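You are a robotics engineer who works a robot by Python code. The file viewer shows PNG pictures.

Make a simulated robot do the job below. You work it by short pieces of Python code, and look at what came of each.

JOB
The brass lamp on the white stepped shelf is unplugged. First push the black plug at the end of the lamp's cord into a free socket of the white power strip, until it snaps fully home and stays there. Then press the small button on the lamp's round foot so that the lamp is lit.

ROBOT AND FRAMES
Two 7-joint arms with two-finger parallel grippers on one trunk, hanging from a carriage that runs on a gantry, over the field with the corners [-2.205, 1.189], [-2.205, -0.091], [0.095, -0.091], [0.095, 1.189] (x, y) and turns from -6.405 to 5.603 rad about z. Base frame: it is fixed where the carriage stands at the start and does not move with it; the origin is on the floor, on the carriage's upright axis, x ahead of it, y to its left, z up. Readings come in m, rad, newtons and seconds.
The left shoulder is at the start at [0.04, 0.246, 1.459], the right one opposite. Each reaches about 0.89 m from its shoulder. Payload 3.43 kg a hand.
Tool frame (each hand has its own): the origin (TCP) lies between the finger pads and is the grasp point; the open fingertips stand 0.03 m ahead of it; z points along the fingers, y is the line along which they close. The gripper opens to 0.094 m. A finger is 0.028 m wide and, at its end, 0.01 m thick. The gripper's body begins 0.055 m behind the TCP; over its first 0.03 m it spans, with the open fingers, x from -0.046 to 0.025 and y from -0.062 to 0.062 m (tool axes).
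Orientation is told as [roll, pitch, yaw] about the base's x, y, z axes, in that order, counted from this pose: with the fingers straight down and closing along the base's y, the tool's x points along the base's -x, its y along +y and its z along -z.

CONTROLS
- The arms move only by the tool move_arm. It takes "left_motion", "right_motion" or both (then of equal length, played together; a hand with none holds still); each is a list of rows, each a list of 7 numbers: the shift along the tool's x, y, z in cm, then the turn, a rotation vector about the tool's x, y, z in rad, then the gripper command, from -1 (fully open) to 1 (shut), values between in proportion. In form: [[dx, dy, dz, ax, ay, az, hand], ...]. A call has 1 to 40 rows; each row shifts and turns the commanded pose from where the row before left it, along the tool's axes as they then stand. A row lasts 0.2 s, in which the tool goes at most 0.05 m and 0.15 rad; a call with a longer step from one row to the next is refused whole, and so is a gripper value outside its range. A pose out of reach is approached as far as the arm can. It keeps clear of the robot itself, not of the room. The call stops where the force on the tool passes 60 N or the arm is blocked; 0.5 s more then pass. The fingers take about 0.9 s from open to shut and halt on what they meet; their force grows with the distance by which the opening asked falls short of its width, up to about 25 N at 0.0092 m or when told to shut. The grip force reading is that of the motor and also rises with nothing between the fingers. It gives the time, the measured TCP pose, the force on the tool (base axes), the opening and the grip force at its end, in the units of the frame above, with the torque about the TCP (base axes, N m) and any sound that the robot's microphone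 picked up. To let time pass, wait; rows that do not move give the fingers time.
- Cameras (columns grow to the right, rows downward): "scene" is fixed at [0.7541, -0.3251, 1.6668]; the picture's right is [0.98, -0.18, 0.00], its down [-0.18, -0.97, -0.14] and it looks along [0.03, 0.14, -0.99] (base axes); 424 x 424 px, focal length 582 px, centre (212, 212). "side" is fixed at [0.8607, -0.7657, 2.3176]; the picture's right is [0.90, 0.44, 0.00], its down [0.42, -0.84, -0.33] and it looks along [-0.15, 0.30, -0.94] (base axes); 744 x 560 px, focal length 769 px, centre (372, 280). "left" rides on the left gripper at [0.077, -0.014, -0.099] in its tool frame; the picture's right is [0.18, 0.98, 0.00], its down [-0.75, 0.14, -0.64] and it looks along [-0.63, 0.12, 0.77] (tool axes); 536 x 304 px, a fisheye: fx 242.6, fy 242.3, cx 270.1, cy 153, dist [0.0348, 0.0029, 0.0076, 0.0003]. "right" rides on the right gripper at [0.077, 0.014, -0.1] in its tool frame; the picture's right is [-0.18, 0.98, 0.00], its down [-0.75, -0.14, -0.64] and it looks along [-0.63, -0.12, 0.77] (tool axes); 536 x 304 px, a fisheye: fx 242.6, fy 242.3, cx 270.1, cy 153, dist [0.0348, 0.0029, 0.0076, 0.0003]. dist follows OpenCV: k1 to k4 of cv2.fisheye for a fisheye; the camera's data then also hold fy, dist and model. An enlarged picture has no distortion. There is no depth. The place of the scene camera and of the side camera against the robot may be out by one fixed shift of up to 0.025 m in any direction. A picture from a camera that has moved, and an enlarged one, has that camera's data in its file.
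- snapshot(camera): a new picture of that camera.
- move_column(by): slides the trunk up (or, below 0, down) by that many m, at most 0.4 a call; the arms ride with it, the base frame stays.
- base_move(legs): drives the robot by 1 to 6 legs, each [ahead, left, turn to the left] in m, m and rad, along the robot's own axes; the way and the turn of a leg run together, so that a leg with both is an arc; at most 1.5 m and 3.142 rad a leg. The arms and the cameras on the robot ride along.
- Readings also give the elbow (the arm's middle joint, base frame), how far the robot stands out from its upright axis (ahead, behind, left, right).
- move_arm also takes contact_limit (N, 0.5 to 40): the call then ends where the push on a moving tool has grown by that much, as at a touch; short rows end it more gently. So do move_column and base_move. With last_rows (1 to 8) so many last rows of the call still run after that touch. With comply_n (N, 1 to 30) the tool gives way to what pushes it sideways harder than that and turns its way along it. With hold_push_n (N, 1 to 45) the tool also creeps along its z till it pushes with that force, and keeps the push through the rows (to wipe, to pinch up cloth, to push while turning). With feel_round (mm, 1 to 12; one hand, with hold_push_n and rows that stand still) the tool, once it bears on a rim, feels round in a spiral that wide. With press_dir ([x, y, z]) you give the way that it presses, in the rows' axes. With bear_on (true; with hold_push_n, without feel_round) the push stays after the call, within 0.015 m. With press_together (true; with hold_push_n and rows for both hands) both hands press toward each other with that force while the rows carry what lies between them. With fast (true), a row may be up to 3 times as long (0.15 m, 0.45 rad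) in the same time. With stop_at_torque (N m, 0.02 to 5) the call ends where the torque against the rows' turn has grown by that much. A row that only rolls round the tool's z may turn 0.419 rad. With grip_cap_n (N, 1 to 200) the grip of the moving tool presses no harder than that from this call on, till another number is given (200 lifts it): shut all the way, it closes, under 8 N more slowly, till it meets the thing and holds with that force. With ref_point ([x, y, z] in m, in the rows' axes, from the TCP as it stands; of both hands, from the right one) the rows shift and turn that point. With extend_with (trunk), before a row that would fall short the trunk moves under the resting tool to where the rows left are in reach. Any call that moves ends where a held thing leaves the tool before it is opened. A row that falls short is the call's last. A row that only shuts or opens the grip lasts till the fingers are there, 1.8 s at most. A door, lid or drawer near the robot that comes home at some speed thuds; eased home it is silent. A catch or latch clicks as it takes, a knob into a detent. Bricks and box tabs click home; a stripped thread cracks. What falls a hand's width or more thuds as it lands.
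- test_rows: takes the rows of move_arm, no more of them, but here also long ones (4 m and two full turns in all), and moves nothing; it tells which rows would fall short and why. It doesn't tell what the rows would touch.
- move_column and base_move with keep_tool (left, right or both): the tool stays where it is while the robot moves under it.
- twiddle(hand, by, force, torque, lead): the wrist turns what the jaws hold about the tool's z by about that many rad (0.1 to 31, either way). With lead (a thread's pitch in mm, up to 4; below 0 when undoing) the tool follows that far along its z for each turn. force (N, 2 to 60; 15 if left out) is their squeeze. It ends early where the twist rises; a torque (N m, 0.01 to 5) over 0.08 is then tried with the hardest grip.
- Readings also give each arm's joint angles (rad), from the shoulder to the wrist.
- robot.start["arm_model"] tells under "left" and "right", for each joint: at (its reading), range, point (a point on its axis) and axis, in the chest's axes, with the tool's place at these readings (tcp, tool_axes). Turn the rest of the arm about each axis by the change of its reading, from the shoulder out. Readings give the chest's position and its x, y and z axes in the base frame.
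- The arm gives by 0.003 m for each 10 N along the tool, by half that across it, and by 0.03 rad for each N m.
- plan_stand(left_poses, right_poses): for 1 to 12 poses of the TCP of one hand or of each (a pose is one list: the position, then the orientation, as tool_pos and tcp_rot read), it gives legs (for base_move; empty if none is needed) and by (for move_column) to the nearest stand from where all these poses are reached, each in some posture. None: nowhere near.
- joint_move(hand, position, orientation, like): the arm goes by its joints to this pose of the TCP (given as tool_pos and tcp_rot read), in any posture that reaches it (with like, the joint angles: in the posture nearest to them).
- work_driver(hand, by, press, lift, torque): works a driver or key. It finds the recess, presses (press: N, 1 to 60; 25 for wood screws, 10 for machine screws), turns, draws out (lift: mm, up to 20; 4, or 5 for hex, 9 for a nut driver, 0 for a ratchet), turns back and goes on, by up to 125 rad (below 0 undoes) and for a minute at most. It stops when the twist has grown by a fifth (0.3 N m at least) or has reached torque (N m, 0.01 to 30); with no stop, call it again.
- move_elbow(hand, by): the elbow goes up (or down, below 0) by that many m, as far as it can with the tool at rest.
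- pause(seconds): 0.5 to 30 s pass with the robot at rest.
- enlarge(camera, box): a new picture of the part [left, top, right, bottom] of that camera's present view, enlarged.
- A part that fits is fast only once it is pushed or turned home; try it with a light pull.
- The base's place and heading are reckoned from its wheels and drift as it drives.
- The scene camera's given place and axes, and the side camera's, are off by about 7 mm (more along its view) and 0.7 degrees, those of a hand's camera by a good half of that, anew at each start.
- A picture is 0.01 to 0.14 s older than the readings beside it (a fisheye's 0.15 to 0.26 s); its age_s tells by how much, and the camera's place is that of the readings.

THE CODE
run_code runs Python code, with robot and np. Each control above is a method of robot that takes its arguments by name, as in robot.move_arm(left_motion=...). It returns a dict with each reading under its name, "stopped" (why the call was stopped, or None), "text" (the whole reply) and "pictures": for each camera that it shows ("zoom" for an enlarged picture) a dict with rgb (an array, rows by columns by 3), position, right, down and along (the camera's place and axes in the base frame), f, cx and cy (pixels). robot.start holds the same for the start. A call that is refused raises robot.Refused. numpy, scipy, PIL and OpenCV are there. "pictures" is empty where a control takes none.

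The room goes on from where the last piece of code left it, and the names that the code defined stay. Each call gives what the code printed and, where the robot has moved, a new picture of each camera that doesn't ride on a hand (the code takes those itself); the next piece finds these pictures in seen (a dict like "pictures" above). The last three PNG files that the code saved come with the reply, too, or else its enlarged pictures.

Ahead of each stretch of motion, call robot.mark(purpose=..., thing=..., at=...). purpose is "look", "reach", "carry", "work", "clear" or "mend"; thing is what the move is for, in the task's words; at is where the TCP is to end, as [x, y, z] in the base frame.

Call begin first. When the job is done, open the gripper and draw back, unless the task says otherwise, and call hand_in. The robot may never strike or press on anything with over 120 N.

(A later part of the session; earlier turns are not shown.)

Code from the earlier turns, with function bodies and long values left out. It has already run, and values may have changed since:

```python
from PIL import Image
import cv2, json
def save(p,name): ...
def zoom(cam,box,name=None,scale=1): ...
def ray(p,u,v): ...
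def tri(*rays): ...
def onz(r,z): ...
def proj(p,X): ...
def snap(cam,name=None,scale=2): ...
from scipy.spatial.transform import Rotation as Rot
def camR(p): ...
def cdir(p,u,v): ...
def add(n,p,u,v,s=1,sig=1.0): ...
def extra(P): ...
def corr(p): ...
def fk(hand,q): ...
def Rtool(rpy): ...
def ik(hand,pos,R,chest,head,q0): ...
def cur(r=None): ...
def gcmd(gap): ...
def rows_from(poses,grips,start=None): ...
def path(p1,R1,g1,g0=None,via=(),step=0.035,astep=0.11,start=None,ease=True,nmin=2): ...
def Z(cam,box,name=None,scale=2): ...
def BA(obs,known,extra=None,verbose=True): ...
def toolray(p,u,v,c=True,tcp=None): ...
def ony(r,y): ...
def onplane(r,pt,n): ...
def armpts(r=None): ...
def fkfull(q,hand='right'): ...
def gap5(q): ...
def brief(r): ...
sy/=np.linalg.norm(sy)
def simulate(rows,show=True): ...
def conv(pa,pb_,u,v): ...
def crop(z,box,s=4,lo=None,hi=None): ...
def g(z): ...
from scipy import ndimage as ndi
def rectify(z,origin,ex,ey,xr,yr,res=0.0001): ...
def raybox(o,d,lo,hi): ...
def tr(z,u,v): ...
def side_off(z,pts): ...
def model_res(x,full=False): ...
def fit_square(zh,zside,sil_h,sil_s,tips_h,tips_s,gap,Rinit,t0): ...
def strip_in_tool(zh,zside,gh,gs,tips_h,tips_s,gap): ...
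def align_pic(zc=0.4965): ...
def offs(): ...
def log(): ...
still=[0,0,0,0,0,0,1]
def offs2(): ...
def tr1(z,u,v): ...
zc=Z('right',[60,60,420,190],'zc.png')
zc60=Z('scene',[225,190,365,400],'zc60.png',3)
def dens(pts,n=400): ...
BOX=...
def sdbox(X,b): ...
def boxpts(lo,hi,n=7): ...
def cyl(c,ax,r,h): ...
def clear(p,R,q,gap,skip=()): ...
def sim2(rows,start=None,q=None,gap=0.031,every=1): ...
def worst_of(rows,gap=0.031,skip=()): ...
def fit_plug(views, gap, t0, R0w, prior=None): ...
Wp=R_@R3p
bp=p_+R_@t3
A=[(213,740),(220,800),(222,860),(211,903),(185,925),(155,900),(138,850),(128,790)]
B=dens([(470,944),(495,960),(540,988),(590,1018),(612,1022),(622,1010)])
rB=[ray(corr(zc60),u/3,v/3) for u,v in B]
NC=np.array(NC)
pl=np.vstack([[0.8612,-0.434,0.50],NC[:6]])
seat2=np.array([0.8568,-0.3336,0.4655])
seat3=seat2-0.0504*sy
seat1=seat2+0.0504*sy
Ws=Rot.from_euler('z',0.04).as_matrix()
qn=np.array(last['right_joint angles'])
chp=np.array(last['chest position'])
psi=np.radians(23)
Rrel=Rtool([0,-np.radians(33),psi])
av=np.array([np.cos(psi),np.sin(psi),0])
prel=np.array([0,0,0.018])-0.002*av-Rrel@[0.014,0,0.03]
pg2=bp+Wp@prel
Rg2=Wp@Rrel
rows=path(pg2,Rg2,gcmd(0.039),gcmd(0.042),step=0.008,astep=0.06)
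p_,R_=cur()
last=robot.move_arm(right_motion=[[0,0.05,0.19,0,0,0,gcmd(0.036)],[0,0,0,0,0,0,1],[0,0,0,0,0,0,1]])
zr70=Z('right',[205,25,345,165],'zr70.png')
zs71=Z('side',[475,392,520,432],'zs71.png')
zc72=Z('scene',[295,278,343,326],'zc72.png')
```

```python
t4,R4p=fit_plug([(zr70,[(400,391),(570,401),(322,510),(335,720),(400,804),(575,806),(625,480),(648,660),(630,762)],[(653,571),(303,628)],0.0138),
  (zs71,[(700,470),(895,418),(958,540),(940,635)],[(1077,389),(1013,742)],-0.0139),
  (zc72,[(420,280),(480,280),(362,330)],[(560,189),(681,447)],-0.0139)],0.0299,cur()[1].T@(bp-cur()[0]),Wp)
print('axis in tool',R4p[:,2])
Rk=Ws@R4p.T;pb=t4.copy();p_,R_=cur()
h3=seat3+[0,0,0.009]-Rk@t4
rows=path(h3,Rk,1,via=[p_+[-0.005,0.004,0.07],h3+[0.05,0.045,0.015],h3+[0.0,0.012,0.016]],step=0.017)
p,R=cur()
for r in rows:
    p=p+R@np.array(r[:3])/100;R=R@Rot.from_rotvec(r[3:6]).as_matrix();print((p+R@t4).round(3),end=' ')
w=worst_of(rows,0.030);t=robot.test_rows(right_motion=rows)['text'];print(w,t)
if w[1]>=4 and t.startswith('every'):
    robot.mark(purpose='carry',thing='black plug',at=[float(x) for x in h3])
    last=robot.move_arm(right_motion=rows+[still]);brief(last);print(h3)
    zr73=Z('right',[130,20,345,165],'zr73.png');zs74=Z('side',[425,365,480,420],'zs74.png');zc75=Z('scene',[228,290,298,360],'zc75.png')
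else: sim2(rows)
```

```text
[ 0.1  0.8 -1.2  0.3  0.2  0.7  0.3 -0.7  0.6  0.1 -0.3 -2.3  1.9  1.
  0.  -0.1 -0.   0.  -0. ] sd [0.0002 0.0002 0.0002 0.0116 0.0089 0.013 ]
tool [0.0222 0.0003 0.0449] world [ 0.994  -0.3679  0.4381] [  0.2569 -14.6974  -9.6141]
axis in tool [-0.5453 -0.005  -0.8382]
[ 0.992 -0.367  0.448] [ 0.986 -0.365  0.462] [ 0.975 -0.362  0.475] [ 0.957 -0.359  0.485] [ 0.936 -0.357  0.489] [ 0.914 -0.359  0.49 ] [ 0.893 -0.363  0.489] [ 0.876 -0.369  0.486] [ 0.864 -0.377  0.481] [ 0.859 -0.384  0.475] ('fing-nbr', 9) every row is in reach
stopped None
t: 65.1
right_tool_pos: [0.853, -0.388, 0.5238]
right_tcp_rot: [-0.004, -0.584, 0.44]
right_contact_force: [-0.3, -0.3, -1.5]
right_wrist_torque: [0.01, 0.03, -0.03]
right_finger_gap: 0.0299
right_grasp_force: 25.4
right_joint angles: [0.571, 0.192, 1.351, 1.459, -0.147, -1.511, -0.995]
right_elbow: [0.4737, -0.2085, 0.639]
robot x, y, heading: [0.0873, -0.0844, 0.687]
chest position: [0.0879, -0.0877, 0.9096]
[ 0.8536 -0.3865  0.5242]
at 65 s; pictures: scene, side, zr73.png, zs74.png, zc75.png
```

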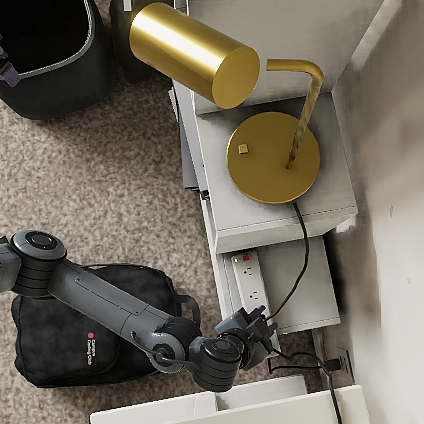

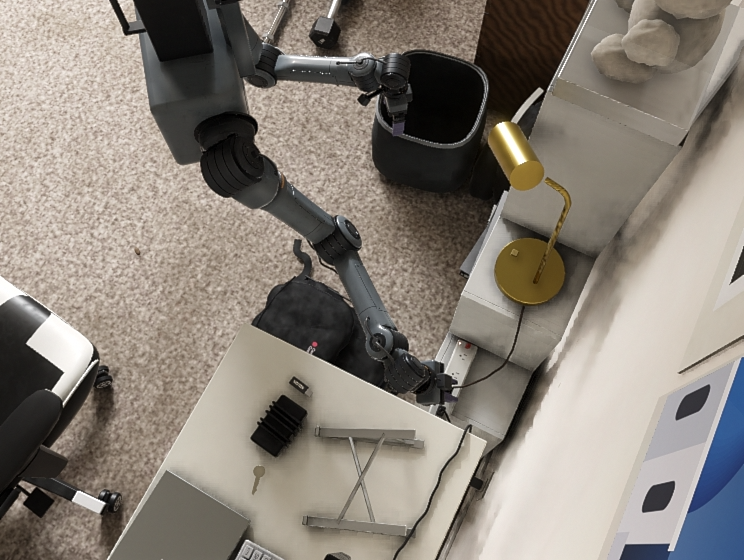

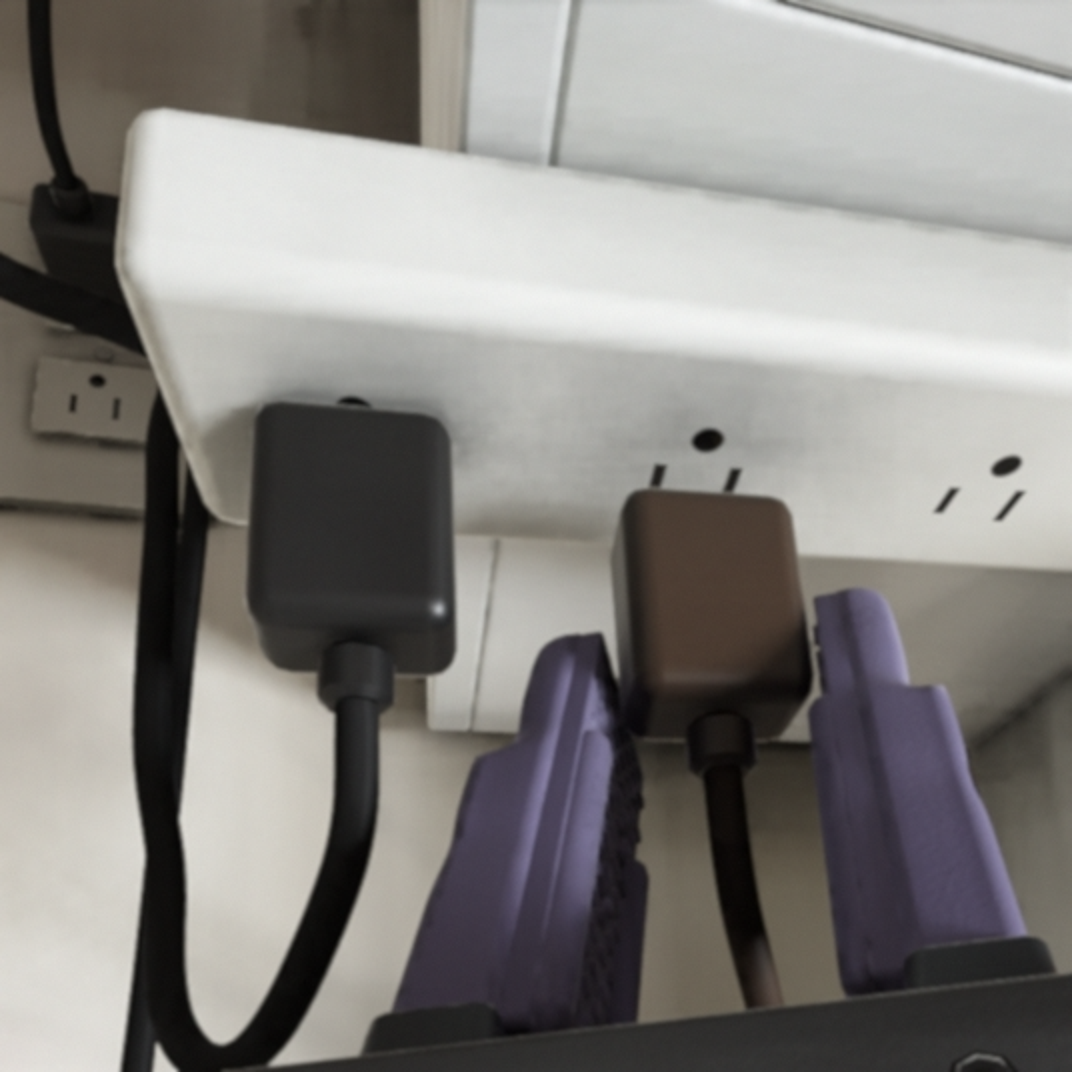

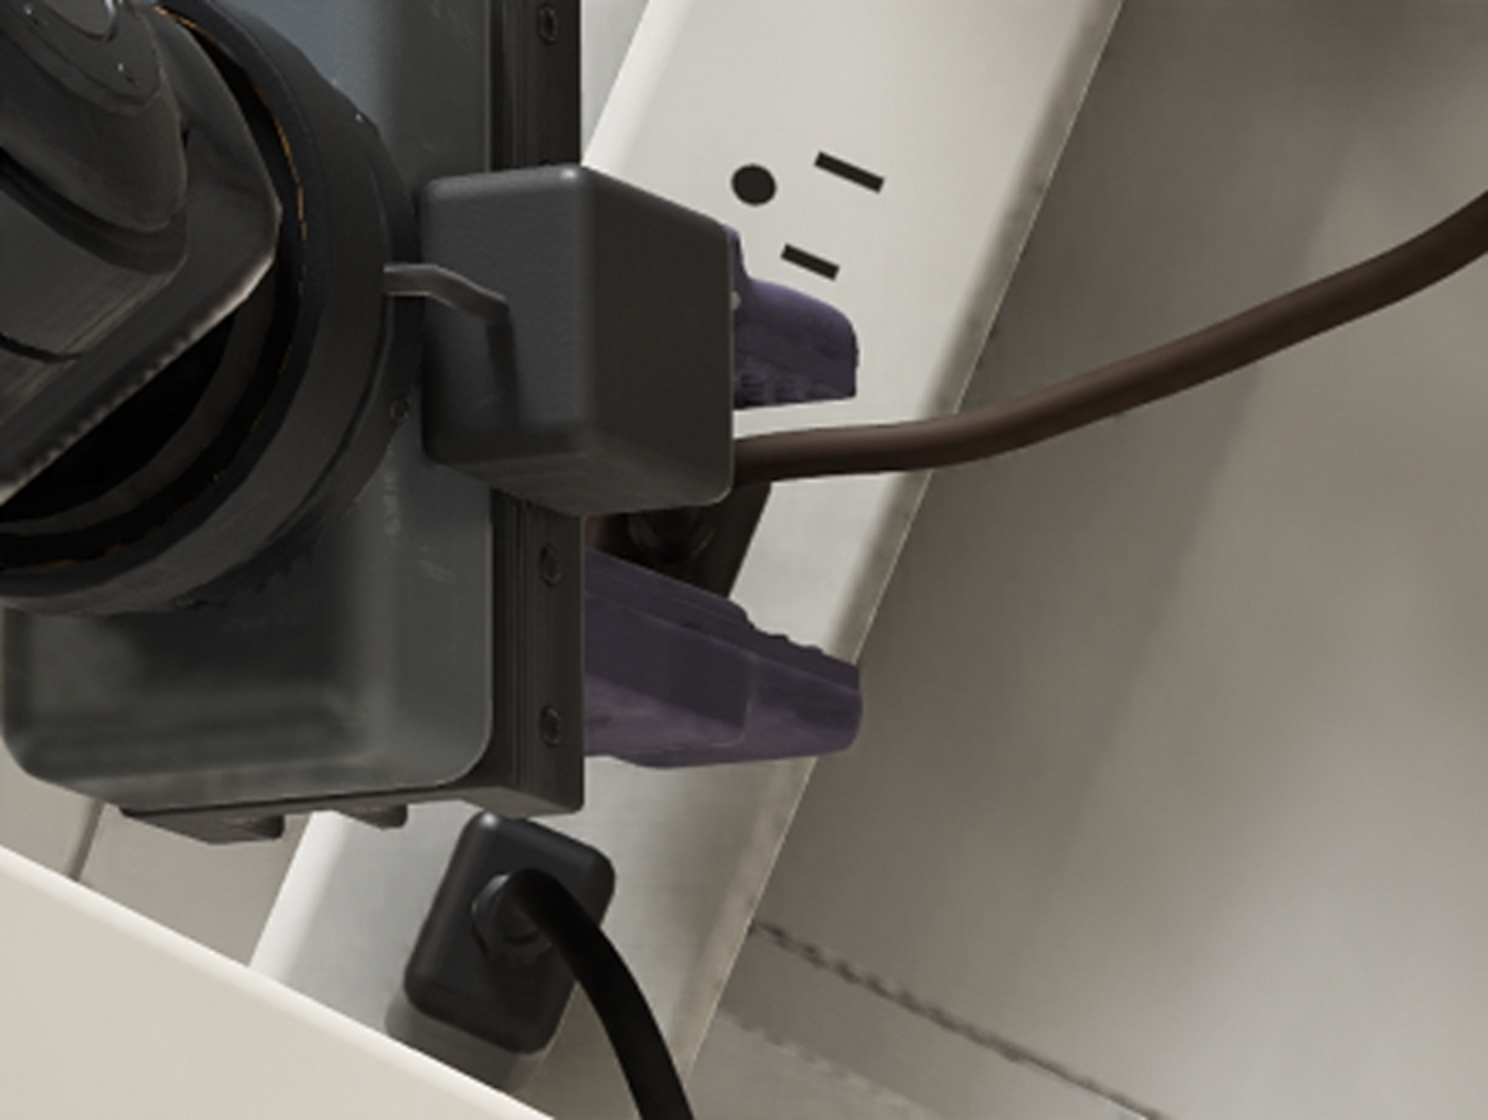

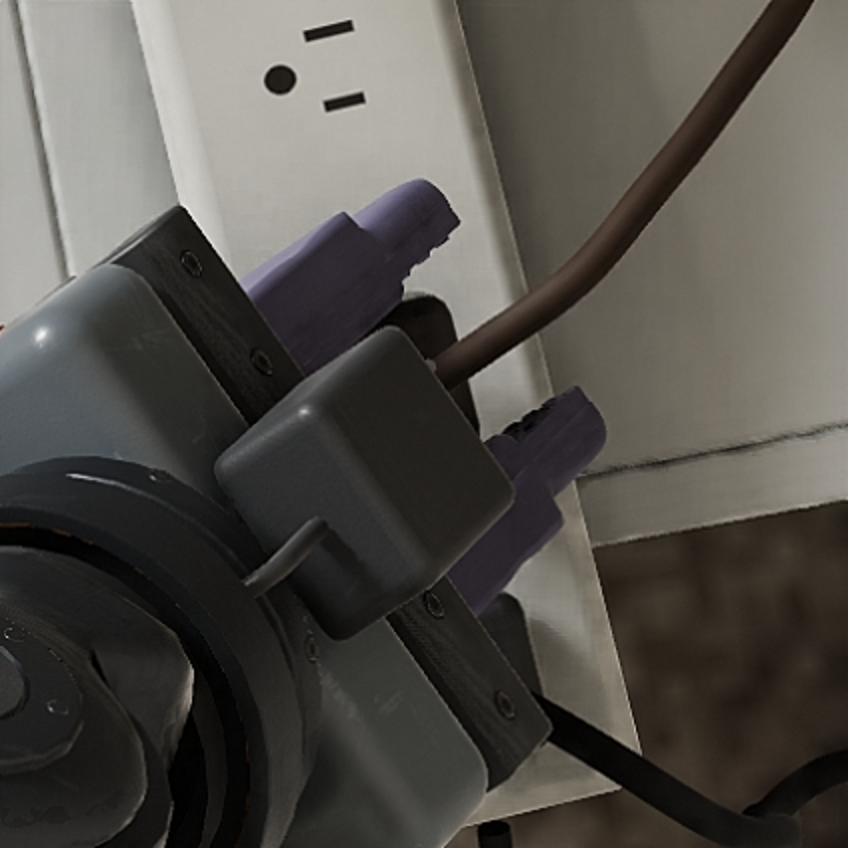

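```python
def blob(z,u,v,r=12,th=80):
    im0=g(z)
    for _ in range(3):
        u0,v0=int(u),int(v);w=np.clip(th-im0[v0-r:v0+r,u0-r:u0+r],0,None);yy,xx=np.mgrid[v0-r:v0+r,u0-r:u0+r]
        u,v=(w*xx).sum()/w.sum()+.5,(w*yy).sum()/w.sum()+.5
    return u,v
def side_meas(k,lift):
    z=Z('side',[428,343,482,415]);c=corr(z)
    G2=onz(ray(c,*blob(z,*proj(c,[0.8517,-0.3335,0.4635]))),0.4635);ey=np.array([-0.0393,0.99923,0]);ex=np.array([ey[1],-ey[0],0]);o=G2+0.006*ex+(2-k)*0.0504*ey
    im=rectify(z,o+[0,0,0.032+lift],ex,ey,(-0.018,0.018),(-0.025,0.025));gr=cv2.cvtColor(im,cv2.COLOR_RGB2GRAY).astype(float)
    pr=np.diff(ndi.gaussian_filter1d(gr[215:290].mean(0),2));r=np.argmax(pr[225:340])+225
    im=((im/255.)**0.5*255).astype('uint8').copy();im[::6,184]=[255,0,0];im[250,::6]=[255,0,0];im[::6,278]=[0,255,0]
    return (r-277)/10,G2,im
dx,G2,im=side_meas(3,0.009);print('dx',dx,G2)
def hand_rect(z,uva,uvb,dx):
    # uva: ground hole of the aimed socket, uvb: that of the middle one
    c=corr(z);A_=onz(ray(c,uva[0]/2,uva[1]/2),0.4655);B_=onz(ray(c,uvb[0]/2,uvb[1]/2),0.4655);k=0.0504/np.linalg.norm(A_-B_);cp=c['position'];A_=cp+k*(A_-cp);B_=cp+k*(B_-cp)
    ey=(B_-A_)/0.0504;ey*=np.sign(ey[1]);ex=np.array([ey[1],-ey[0],0]);print('hole',A_,np.arctan2(ex[1],ex[0]))
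    out=[]
    for oo in (A_+(0.0064+dx/1000)*ex,B_-0.1008*ey+0.0064*ex):
        m=rectify(z,oo,ey,np.array([0,0,1.]),(-0.018,0.018),(-0.012,0.06));m=((m/255.)**0.6*255).astype('uint8').copy();m[::6,180]=[255,0,0];m[600,::6]=[255,0,0];m[170,::6]=[255,0,0];out.append(m)
    return np.hstack(out)
m=hand_rect(zr73,(708,440),(1006,466),dx)
Image.fromarray(np.hstack([np.vstack([im,np.zeros((220,360,3),'uint8')]),m])).save('a.png')
```

```text
dx -0.7 [ 0.8517 -0.3335  0.4635]
hole [ 0.8509 -0.384   0.4649] 0.030667415586013946
at 65 s; pictures: a.png
```

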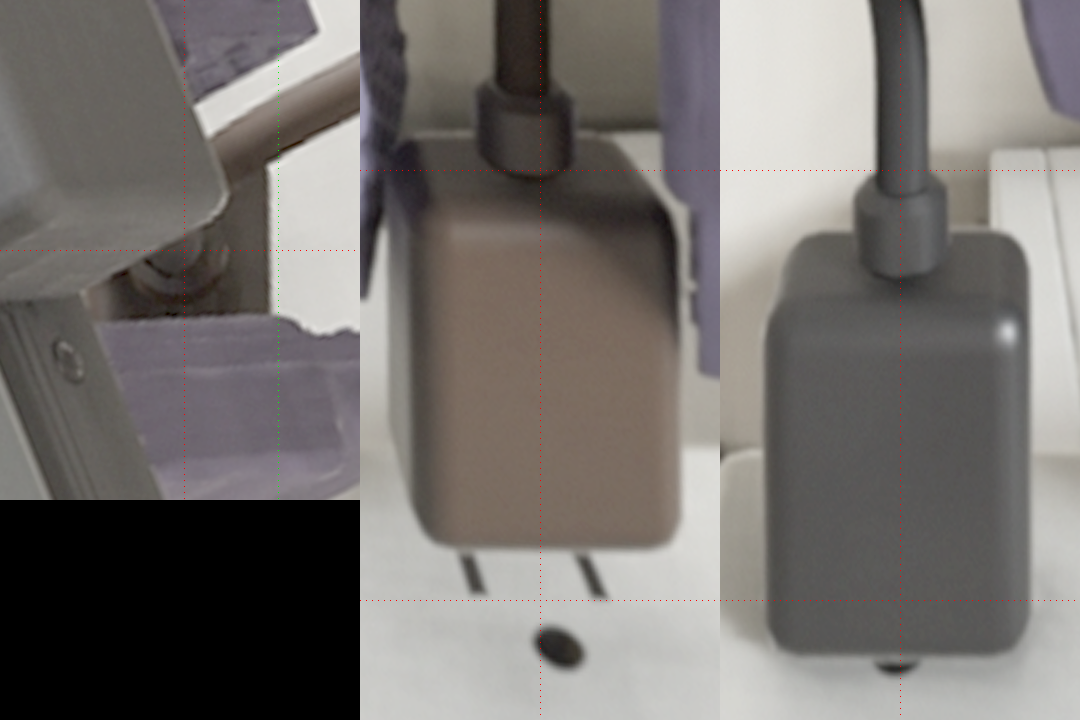

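```python
zflush=cur()[0][2]-0.010
def log(k):
    dx,G2,im=side_meas(k,max(0,cur()[0][2]-zflush));zh=Z('right',[205,25,345,165])
    extra=[l for l in last['text'].split('\n') if not l.startswith(('left_','right_','t:','stands','trunk travel','chest','right joints allow','robot x'))]
    print(last['t'],last['right_tool_pos'],last.get('right_mean force'),last['right_wrist_torque'],last['right_finger_gap'],'dx',dx,G2[:2],extra);return zh
p_,R_=cur();pics=[]
robot.mark(purpose='work',thing='black plug into a free socket of the white power strip',at=[float(x) for x in p_+[0.0005,0.001,-0.010]])
last=robot.move_arm(right_motion=[[*(R_.T@[0.02,0.045,-0.29]),0,0,0,1]]*2+[still,still]);pics.append(log(3))
for i in range(6):
    last=robot.move_arm(right_motion=[[*(R_.T@[-0.015,0.008,-0.17]),0,0,0,1],still,still]);pics.append(log(3))
    if last['right_mean force'][2]>4: break
Image.fromarray(np.vstack([np.asarray(z['rgb']).astype('uint8')[130:260] for z in pics])).resize((1072,260*len(pics))).save('a.png')
zr76=Z('right',[130,20,345,165],'zr76.png')
```

```text
66.0 [0.8535, -0.3861, 0.5186] [0.31, -0.43, -0.54] [-0.02, 0.04, -0.03] 0.0299 dx -0.5 [ 0.8517 -0.3335] []
66.7 [0.854, -0.3868, 0.5162] [0.27, -0.58, -0.21] [-0.02, 0.01, -0.01] 0.0299 dx -0.6 [ 0.8517 -0.3332] []
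67.4 [0.8542, -0.3869, 0.5159] [-0.51, 0.09, 2.03] [0.04, -0.01, 0.01] 0.0299 dx -0.4 [ 0.8517 -0.3332] []
68.1 [0.8539, -0.387, 0.5146] [0.81, -0.41, 2.61] [0.02, 0.09, -0.02] 0.0299 dx -0.3 [ 0.8515 -0.3332] ['heard: snap']
68.8 [0.8541, -0.387, 0.5145] [0.16, 0.05, 5.73] [0.09, 0.17, -0.07] 0.0299 dx -0.1 [ 0.8516 -0.3332] []
at 69 s; pictures: scene, side, a.png, zr76.png
```

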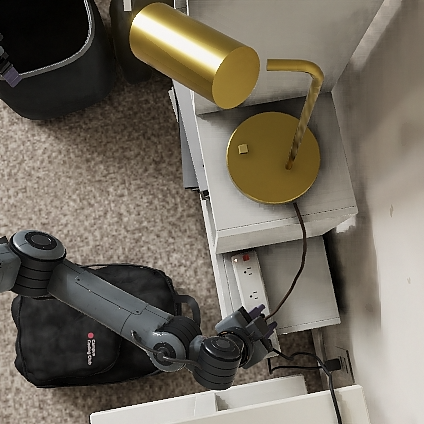

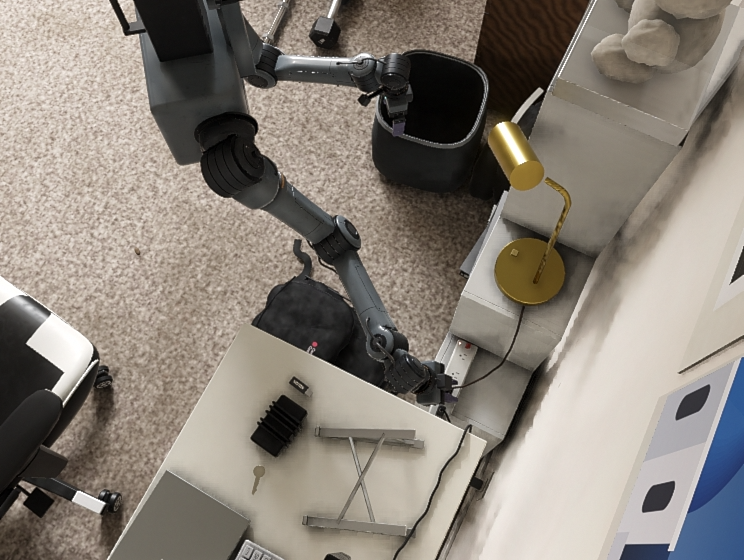

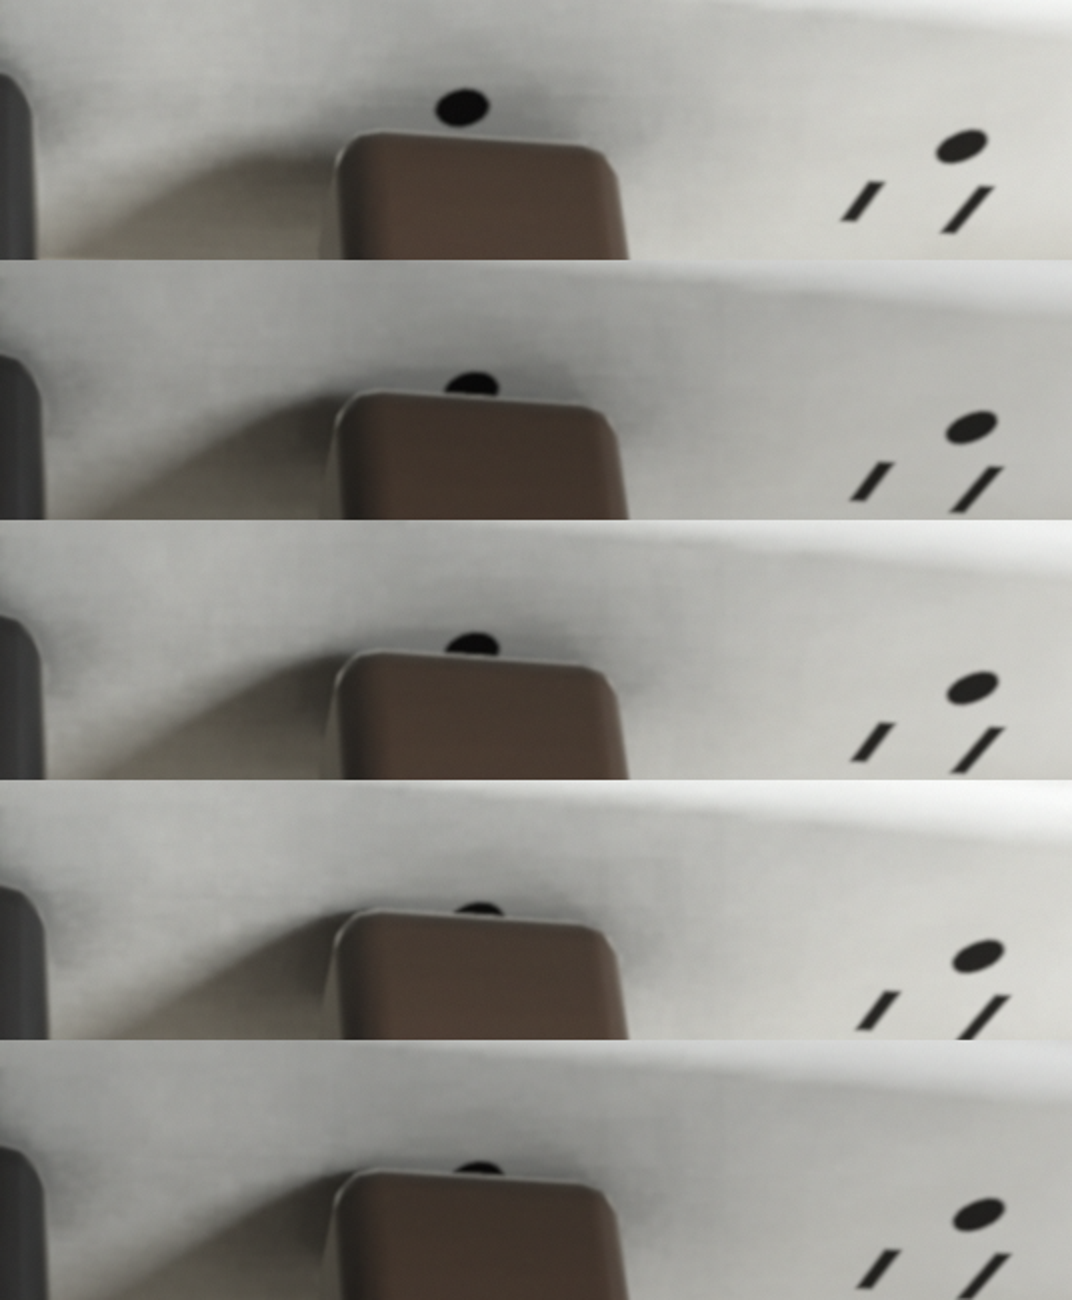

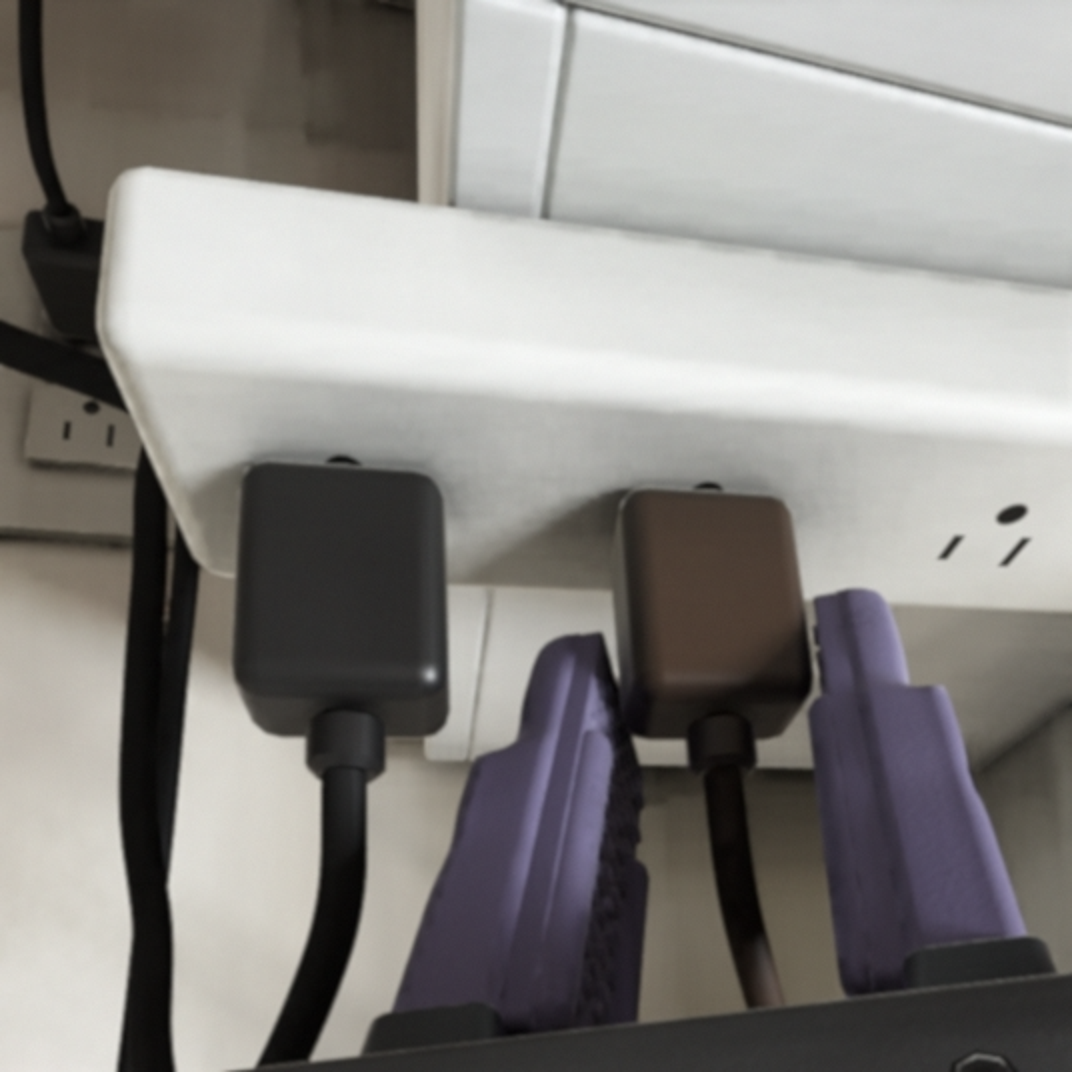

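```python
p_,R_=cur();up=R_.T@np.array([0.09,-0.045,1.])
robot.mark(purpose='work',thing='black plug (light pull to check that it holds)',at=[float(x) for x in p_+[0,0,0.0005]])
last=robot.move_arm(right_motion=[[*(up*0.17),0,0,0,1]]*2+[still]*3);log(3)
for i in range(3):
    if last['right_mean force'][2]<-1.9: break
    last=robot.move_arm(right_motion=[[*(up*0.07),0,0,0,1]]+[still]*3);log(3)
zr77=Z('right',[130,20,345,165],'zr77.png')
```

```text
69.9 [0.853, -0.3851, 0.5151] [0.63, -1.28, 0.46] [0.05, 0.07, -0.03] 0.0295 dx 0.0 [ 0.8509 -0.3327] []
70.8 [0.8527, -0.3848, 0.5152] [0.37, -1.23, -2.1] [0.01, 0.09, -0.03] 0.0295 dx 0.1 [ 0.8506 -0.3324] []
at 71 s; pictures: scene, side, zr77.png
```

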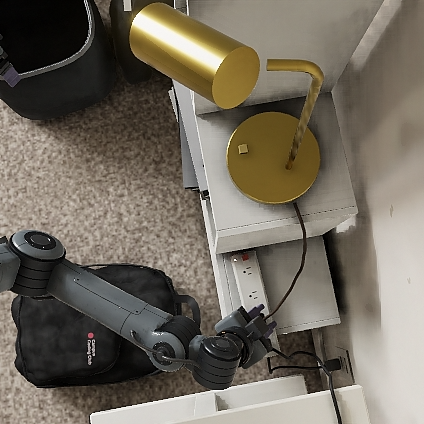

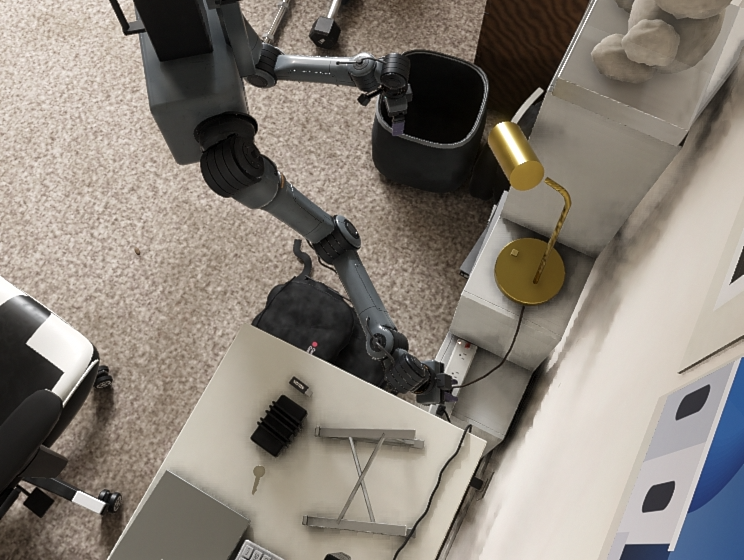

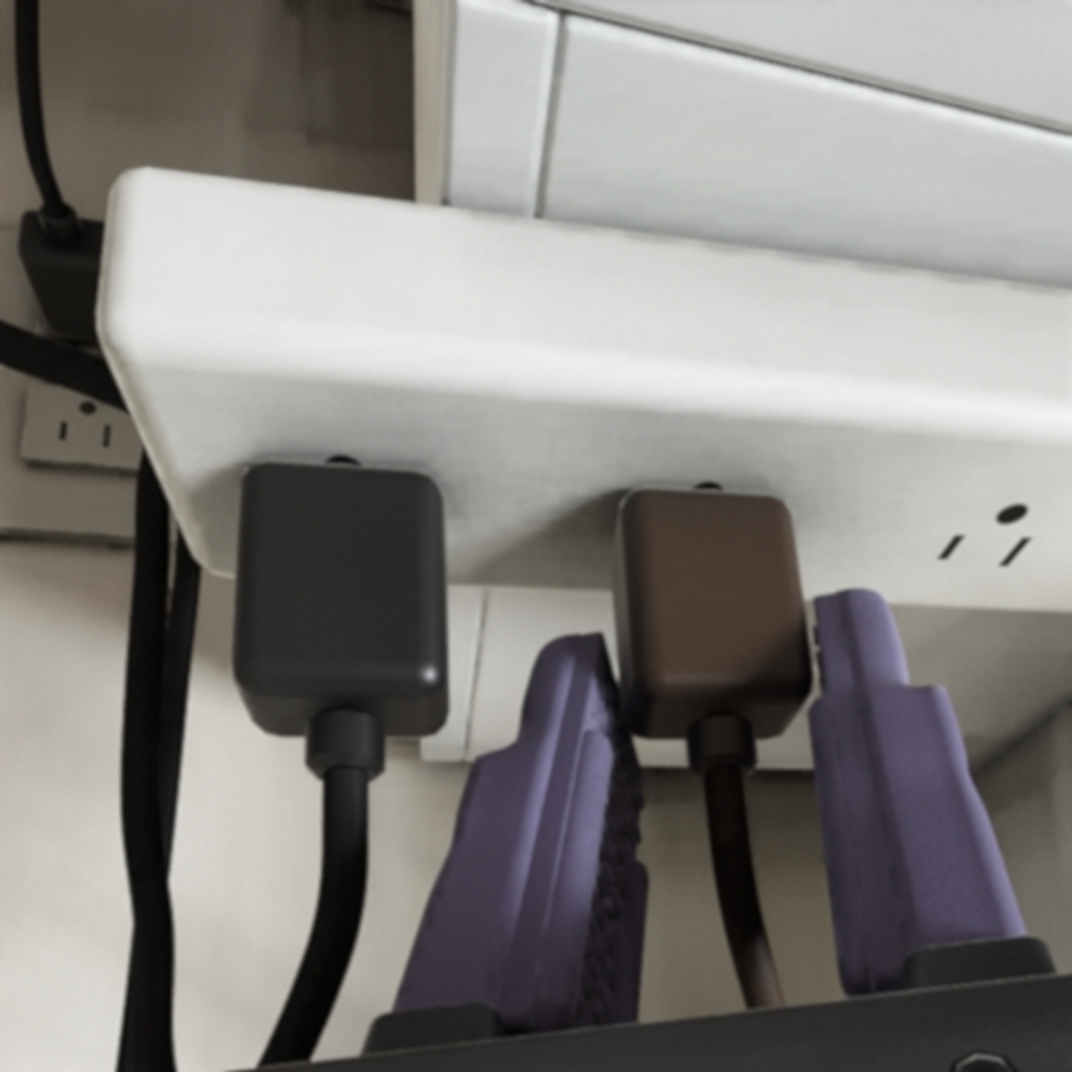

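```python
BOX['foot']=([0.835,-0.2,0.735],[0.985,-0.05,0.759]);BOX['rod']=([0.895,-0.155,0.75],[0.94,-0.13,1.15]);BOX['shade']=([0.71,-0.17,1.02],[0.87,0.02,1.19])
btn=np.array([0.8645,-0.1027,0.764])
Rb=Rtool([0,-np.radians(43),np.radians(20)]);tipb=np.array([0.014,0,0.03]);pb=tipb
preb=btn+[-0.004,-0.002,0.022]-Rb@tipb
p_,R_=cur();go=gcmd(0.038)
rows=path(preb,Rb,go,via=[p_+[-0.075,-0.025,0.075],[0.74,-0.37,0.80],[0.76,-0.19,0.875]],step=0.034)
n=len(rows)
# ease out of the gap: split the first row
r0=np.array(rows[0]);rows=[list(np.r_[r0[:6]*0.35,go]),list(np.r_[r0[:6]*0.65,go])]+rows[1:]
for i,r in enumerate(rows): r[6]=float(go+(1-go)*np.clip((i-4)/5,0,1))
rows=[[float(x) for x in r] for r in rows]
sim2(rows,gap=0.0);print(robot.test_rows(right_motion=rows)['text'],preb)
print(clear(p_,R_,last['right_joint angles'],0.038))
```

```text
[ 0.848 -0.386  0.52 ] el [ 0.47 -0.21  0.64] q [ 0.18  1.36  1.47 -0.15 -1.51] 0.0 [('fing-nbr', 5), ('fing-cord00', 7), ('fing-cord01', 9), ('fing-cord10', 14)]
[ 0.84  -0.388  0.53 ] el [ 0.47 -0.2   0.64] q [ 0.16  1.37  1.52 -0.16 -1.54] 0.0 [('fing-nbr', 5), ('j6-desk', 10), ('fing-cord01', 12), ('fing-cord00', 13)]
[ 0.826 -0.391  0.55 ] el [ 0.47 -0.19  0.64] q [ 0.14  1.39  1.61 -0.16 -1.61] 0.0 [('j6-desk', -1), ('fing-cord00', 20), ('fing-nbr', 20), ('fing-cord01', 20)]
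[ 0.812 -0.39   0.577] el [ 0.47 -0.18  0.64] q [ 0.12  1.39  1.71 -0.16 -1.68] 0.0 [('j6-desk', -1), ('fing-cord30', 38), ('fing-cord21', 38), ('fing-cord20', 39)]
[ 0.799 -0.386  0.608] el [ 0.47 -0.18  0.64] q [ 0.1   1.37  1.81 -0.16 -1.76] 0.0 [('j6-desk', 5), ('body-desk', 33), ('j6-leg', 55), ('fing-cord30', 64)]
[ 0.788 -0.377  0.641] el [ 0.47 -0.17  0.65] q [ 0.09  1.33  1.9  -0.15 -1.84] 0.0 [('j6-desk', 24), ('body-desk', 33), ('cam-desk', 66), ('body-leg', 73)]
[ 0.778 -0.364  0.677] el [ 0.48 -0.17  0.65] q [ 0.09  1.28  1.98 -0.14 -1.92] 0.0 [('body-desk', 46), ('j6-desk', 54), ('cam-desk', 74), ('fing-desk', 90)]
[ 0.772 -0.345  0.713] el [ 0.48 -0.16  0.65] q [ 0.09  1.2   2.05 -0.14 -1.99] 0.0 [('body-desk', 70), ('fing-riser', 83), ('j6-desk', 90), ('body-riser', 91)]
[ 0.769 -0.322  0.747] el [ 0.47 -0.17  0.64] q [ 0.11  1.06  2.11 -0.   -2.01] 0.06 [('fing-riser', 63), ('body-riser', 94), ('body-desk', 102), ('fing-foot', 106)]
[ 0.769 -0.294  0.777] el [ 0.47 -0.17  0.64] q [ 0.11  0.95  2.15  0.   -2.01] 0.125 [('fing-riser', 47), ('fing-foot', 84), ('body-riser', 106), ('body-foot', 124)]
[ 0.773 -0.262  0.802] el [ 0.48 -0.17  0.65] q [ 0.13  0.85  2.17  0.   -2.01] 0.151 [('fing-riser', 42), ('fing-foot', 63), ('fing-books', 112), ('j6-shade', 112)]
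[ 0.781 -0.228  0.82 ] el [ 0.48 -0.17  0.65] q [ 0.15  0.74  2.15  0.   -2.01] 0.135 [('fing-riser', 53), ('fing-foot', 56), ('j6-shade', 72), ('body-shade', 99)]
[ 0.793 -0.195  0.831] el [ 0.49 -0.17  0.66] q [ 0.17  0.64  2.1   0.   -2.01] 0.078 [('j6-shade', 34), ('fing-foot', 50), ('fing-riser', 63), ('fing-rod', 80)]
[ 0.807 -0.165  0.834] el [ 0.5  -0.17  0.67] q [ 0.2   0.55  2.04  0.   -2.  ] 0.0 [('j6-shade', 5), ('fing-foot', 46), ('fing-rod', 56), ('fing-riser', 66)]
[ 0.823 -0.14   0.831] el [ 0.5  -0.17  0.67] q [ 0.2   0.49  1.98  0.   -1.94] 0.0 [('j6-shade', 4), ('fing-rod', 39), ('fing-foot', 41), ('body-rod', 58)]
[ 0.838 -0.121  0.825] el [ 0.5  -0.17  0.67] q [ 0.21  0.45  1.92  0.01 -1.88] 0.0 [('j6-shade', 8), ('fing-rod', 25), ('fing-foot', 34), ('body-rod', 44)]
[ 0.851 -0.108  0.817] el [ 0.5  -0.17  0.67] q [ 0.21  0.42  1.87  0.01 -1.82] 0.0 [('j6-shade', 17), ('fing-rod', 24), ('fing-foot', 27), ('body-rod', 32)]
right hand would fall short: row 9, 10, 11, 12, 13, 14 (row 9: joint 6 at its end (1 is at the shoulder); short by 0.02 m and 0.0 rad; another posture of the arm reaches the last pose; with extend_with the robot looks for a place from which the rows are in reach) [ 0.8509 -0.1082  0.8175]
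[('fing-nbr', 3), ('fing-cord00', 6), ('fing-cord01', 8), ('fing-cord10', 13)]
at 71 s; pictures: scene, side
```

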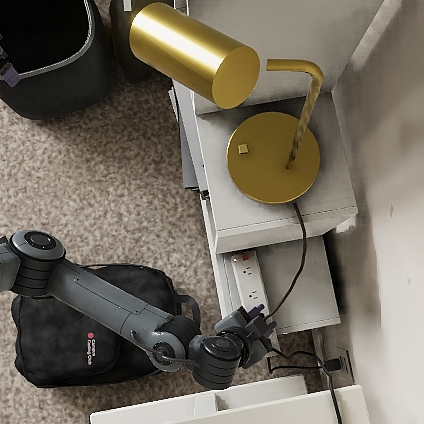

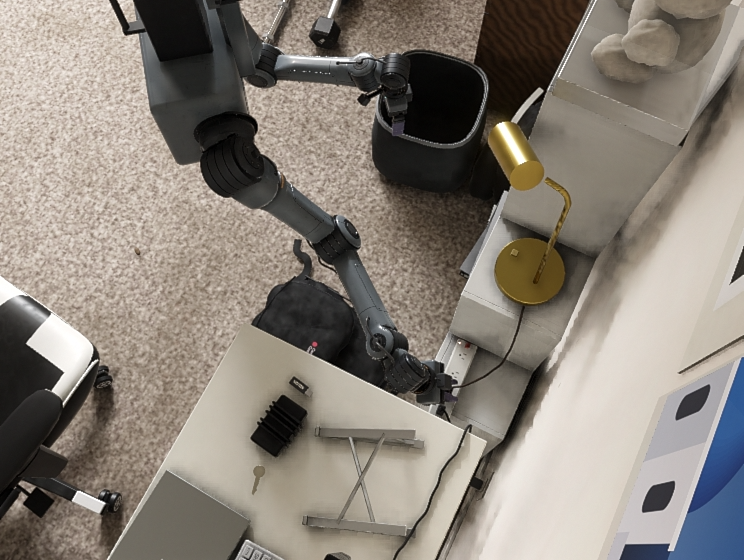

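```python
from PIL import Image
for c in ['scene','side','right']:
    r=robot.snapshot(camera=c); pic=r['pictures'][c]
    im=Image.fromarray(pic['rgb']); s=2 if c!='side' else 1.5
    im.resize((int(im.width*s),int(im.height*s)),Image.LANCZOS).save(f'/tmp/now_{c}.png')
```

```text
at 71 s; pictures: now_scene.png, now_side.png, now_right.png
```

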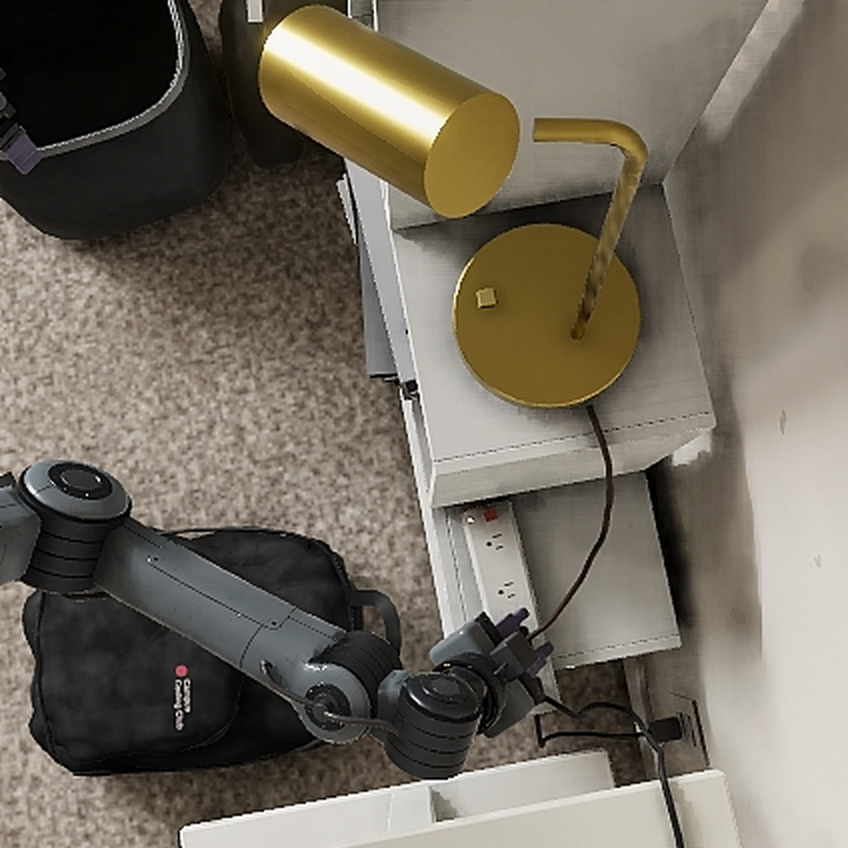

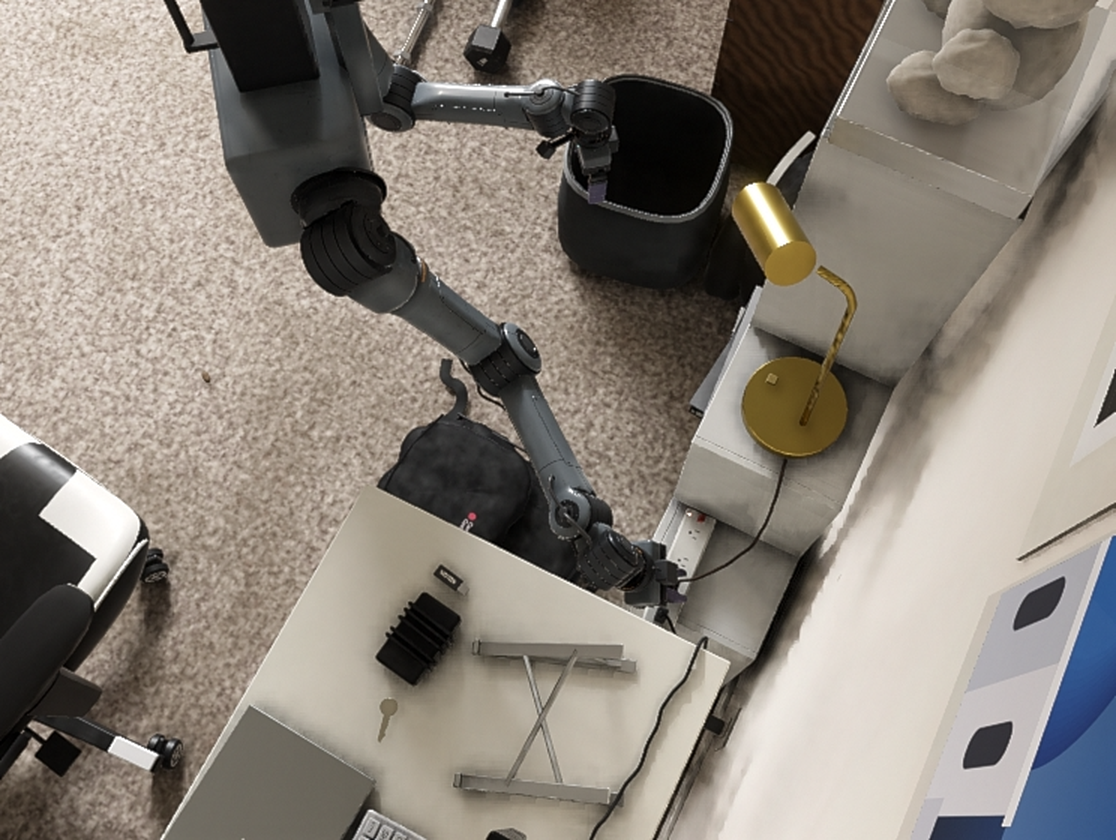

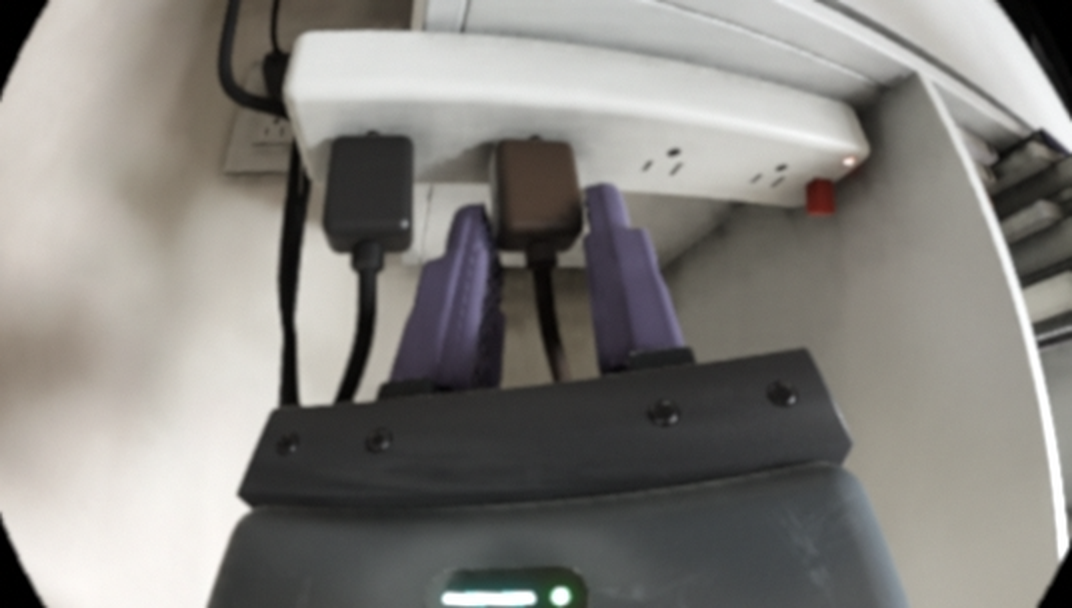

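```python
from scipy.interpolate import PchipInterpolator, CubicSpline
BOX['plug']=([0.849,-0.396,0.46],[0.868,-0.370,0.500])
BOX['lc0']=([0.853,-0.388,0.50],[0.864,-0.378,0.51])
BOX['lc1']=([0.855,-0.386,0.51],[0.867,-0.376,0.54])
BOX['lc2']=([0.858,-0.385,0.54],[0.90,-0.36,0.57])
p0,R0c=cur()
print(clear(p0,R0c,np.array(last['right_joint angles']),0.038))
def Rty(t,y): return Rtool([0,-np.radians(t),np.radians(y)])
print(btn,tipb)
q=np.array(last['right_joint angles'])
for t in (45,50,55,60):
  for y in (5,15,25):
    R=Rty(t,y);p=btn+[0,0,0.025]-R@tipb
    qq,e,pts=ik('right',p,R,np.array(last['chest position']),0.687,q)
    print(t,y,p.round(3),qq.round(2),round(e,3),clear(p,R,qq,0.0,skip=('fing-foot','fing-riser')))
```

```text
[('body-lc2', -1), ('fing-plug', 2), ('fing-nbr', 3), ('fing-cord00', 6)]
[ 0.8645 -0.1027  0.764 ] [0.014 0.    0.03 ]
45 5 [ 0.853 -0.104  0.82 ] [ 0.61  0.42  0.18  1.87  0.09 -1.8   0.22] 0.001 [('j6-shade', 17), ('fing-rod', 20), ('body-tall', 26), ('body-rod', 36)]
45 15 [ 0.854 -0.106  0.82 ] [ 0.64  0.27  0.34  1.88  0.05 -1.78 -0.05] 0.001 [('j6-shade', 22), ('fing-rod', 22), ('body-rod', 33), ('body-tall', 33)]
45 25 [ 0.854 -0.107  0.82 ] [ 0.72  0.14  0.51  1.86 -0.02 -1.8  -0.3 ] 0.0 [('j6-shade', 15), ('fing-rod', 25), ('body-rod', 30), ('body-tall', 42)]
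50 5 [ 0.851 -0.104  0.819] [ 0.55  0.44  0.16  1.92  0.14 -1.71  0.22] 0.001 [('fing-rod', 20), ('body-tall', 26), ('j6-shade', 30), ('body-rod', 44)]
50 15 [ 0.851 -0.106  0.819] [ 0.59  0.26  0.35  1.93  0.08 -1.69 -0.08] 0.001 [('fing-rod', 23), ('body-tall', 35), ('j6-shade', 35), ('body-rod', 40)]
50 25 [ 0.852 -0.109  0.819] [ 0.68  0.09  0.54  1.92 -0.   -1.72 -0.35] 0.0 [('fing-rod', 26), ('j6-shade', 27), ('body-rod', 36), ('body-tall', 45)]
55 5 [ 0.848 -0.104  0.818] [ 0.48  0.48  0.12  1.97  0.22 -1.63  0.22] 0.001 [('fing-rod', 21), ('body-tall', 27), ('j6-shade', 45), ('body-rod', 52)]
55 15 [ 0.849 -0.107  0.818] [ 0.53  0.24  0.35  1.98  0.14 -1.6  -0.13] 0.001 [('fing-rod', 23), ('body-tall', 37), ('body-rod', 48), ('j6-shade', 49)]
55 25 [ 0.85  -0.11   0.818] [ 0.66  0.02  0.59  1.97  0.02 -1.63 -0.42] 0.0 [('fing-rod', 26), ('j6-shade', 39), ('body-rod', 43), ('body-tall', 48)]
60 5 [ 0.846 -0.104  0.816] [ 0.42  0.53  0.07  2.    0.34 -1.53  0.19] 0.001 [('fing-rod', 23), ('body-tall', 28), ('body-rod', 59), ('fing-tall', 60)]
60 15 [ 0.846 -0.108  0.816] [ 0.49  0.2   0.35  2.02  0.23 -1.49 -0.21] 0.001 [('fing-rod', 24), ('body-tall', 39), ('body-rod', 55), ('fing-tall', 61)]
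60 25 [ 0.847 -0.111  0.816] [ 0.66 -0.06  0.65  2.01  0.03 -1.54 -0.52] 0.0 [('fing-rod', 26), ('body-rod', 50), ('body-tall', 50), ('j6-shade', 53)]
at 71 s; pictures: none, as the robot has not moved
```

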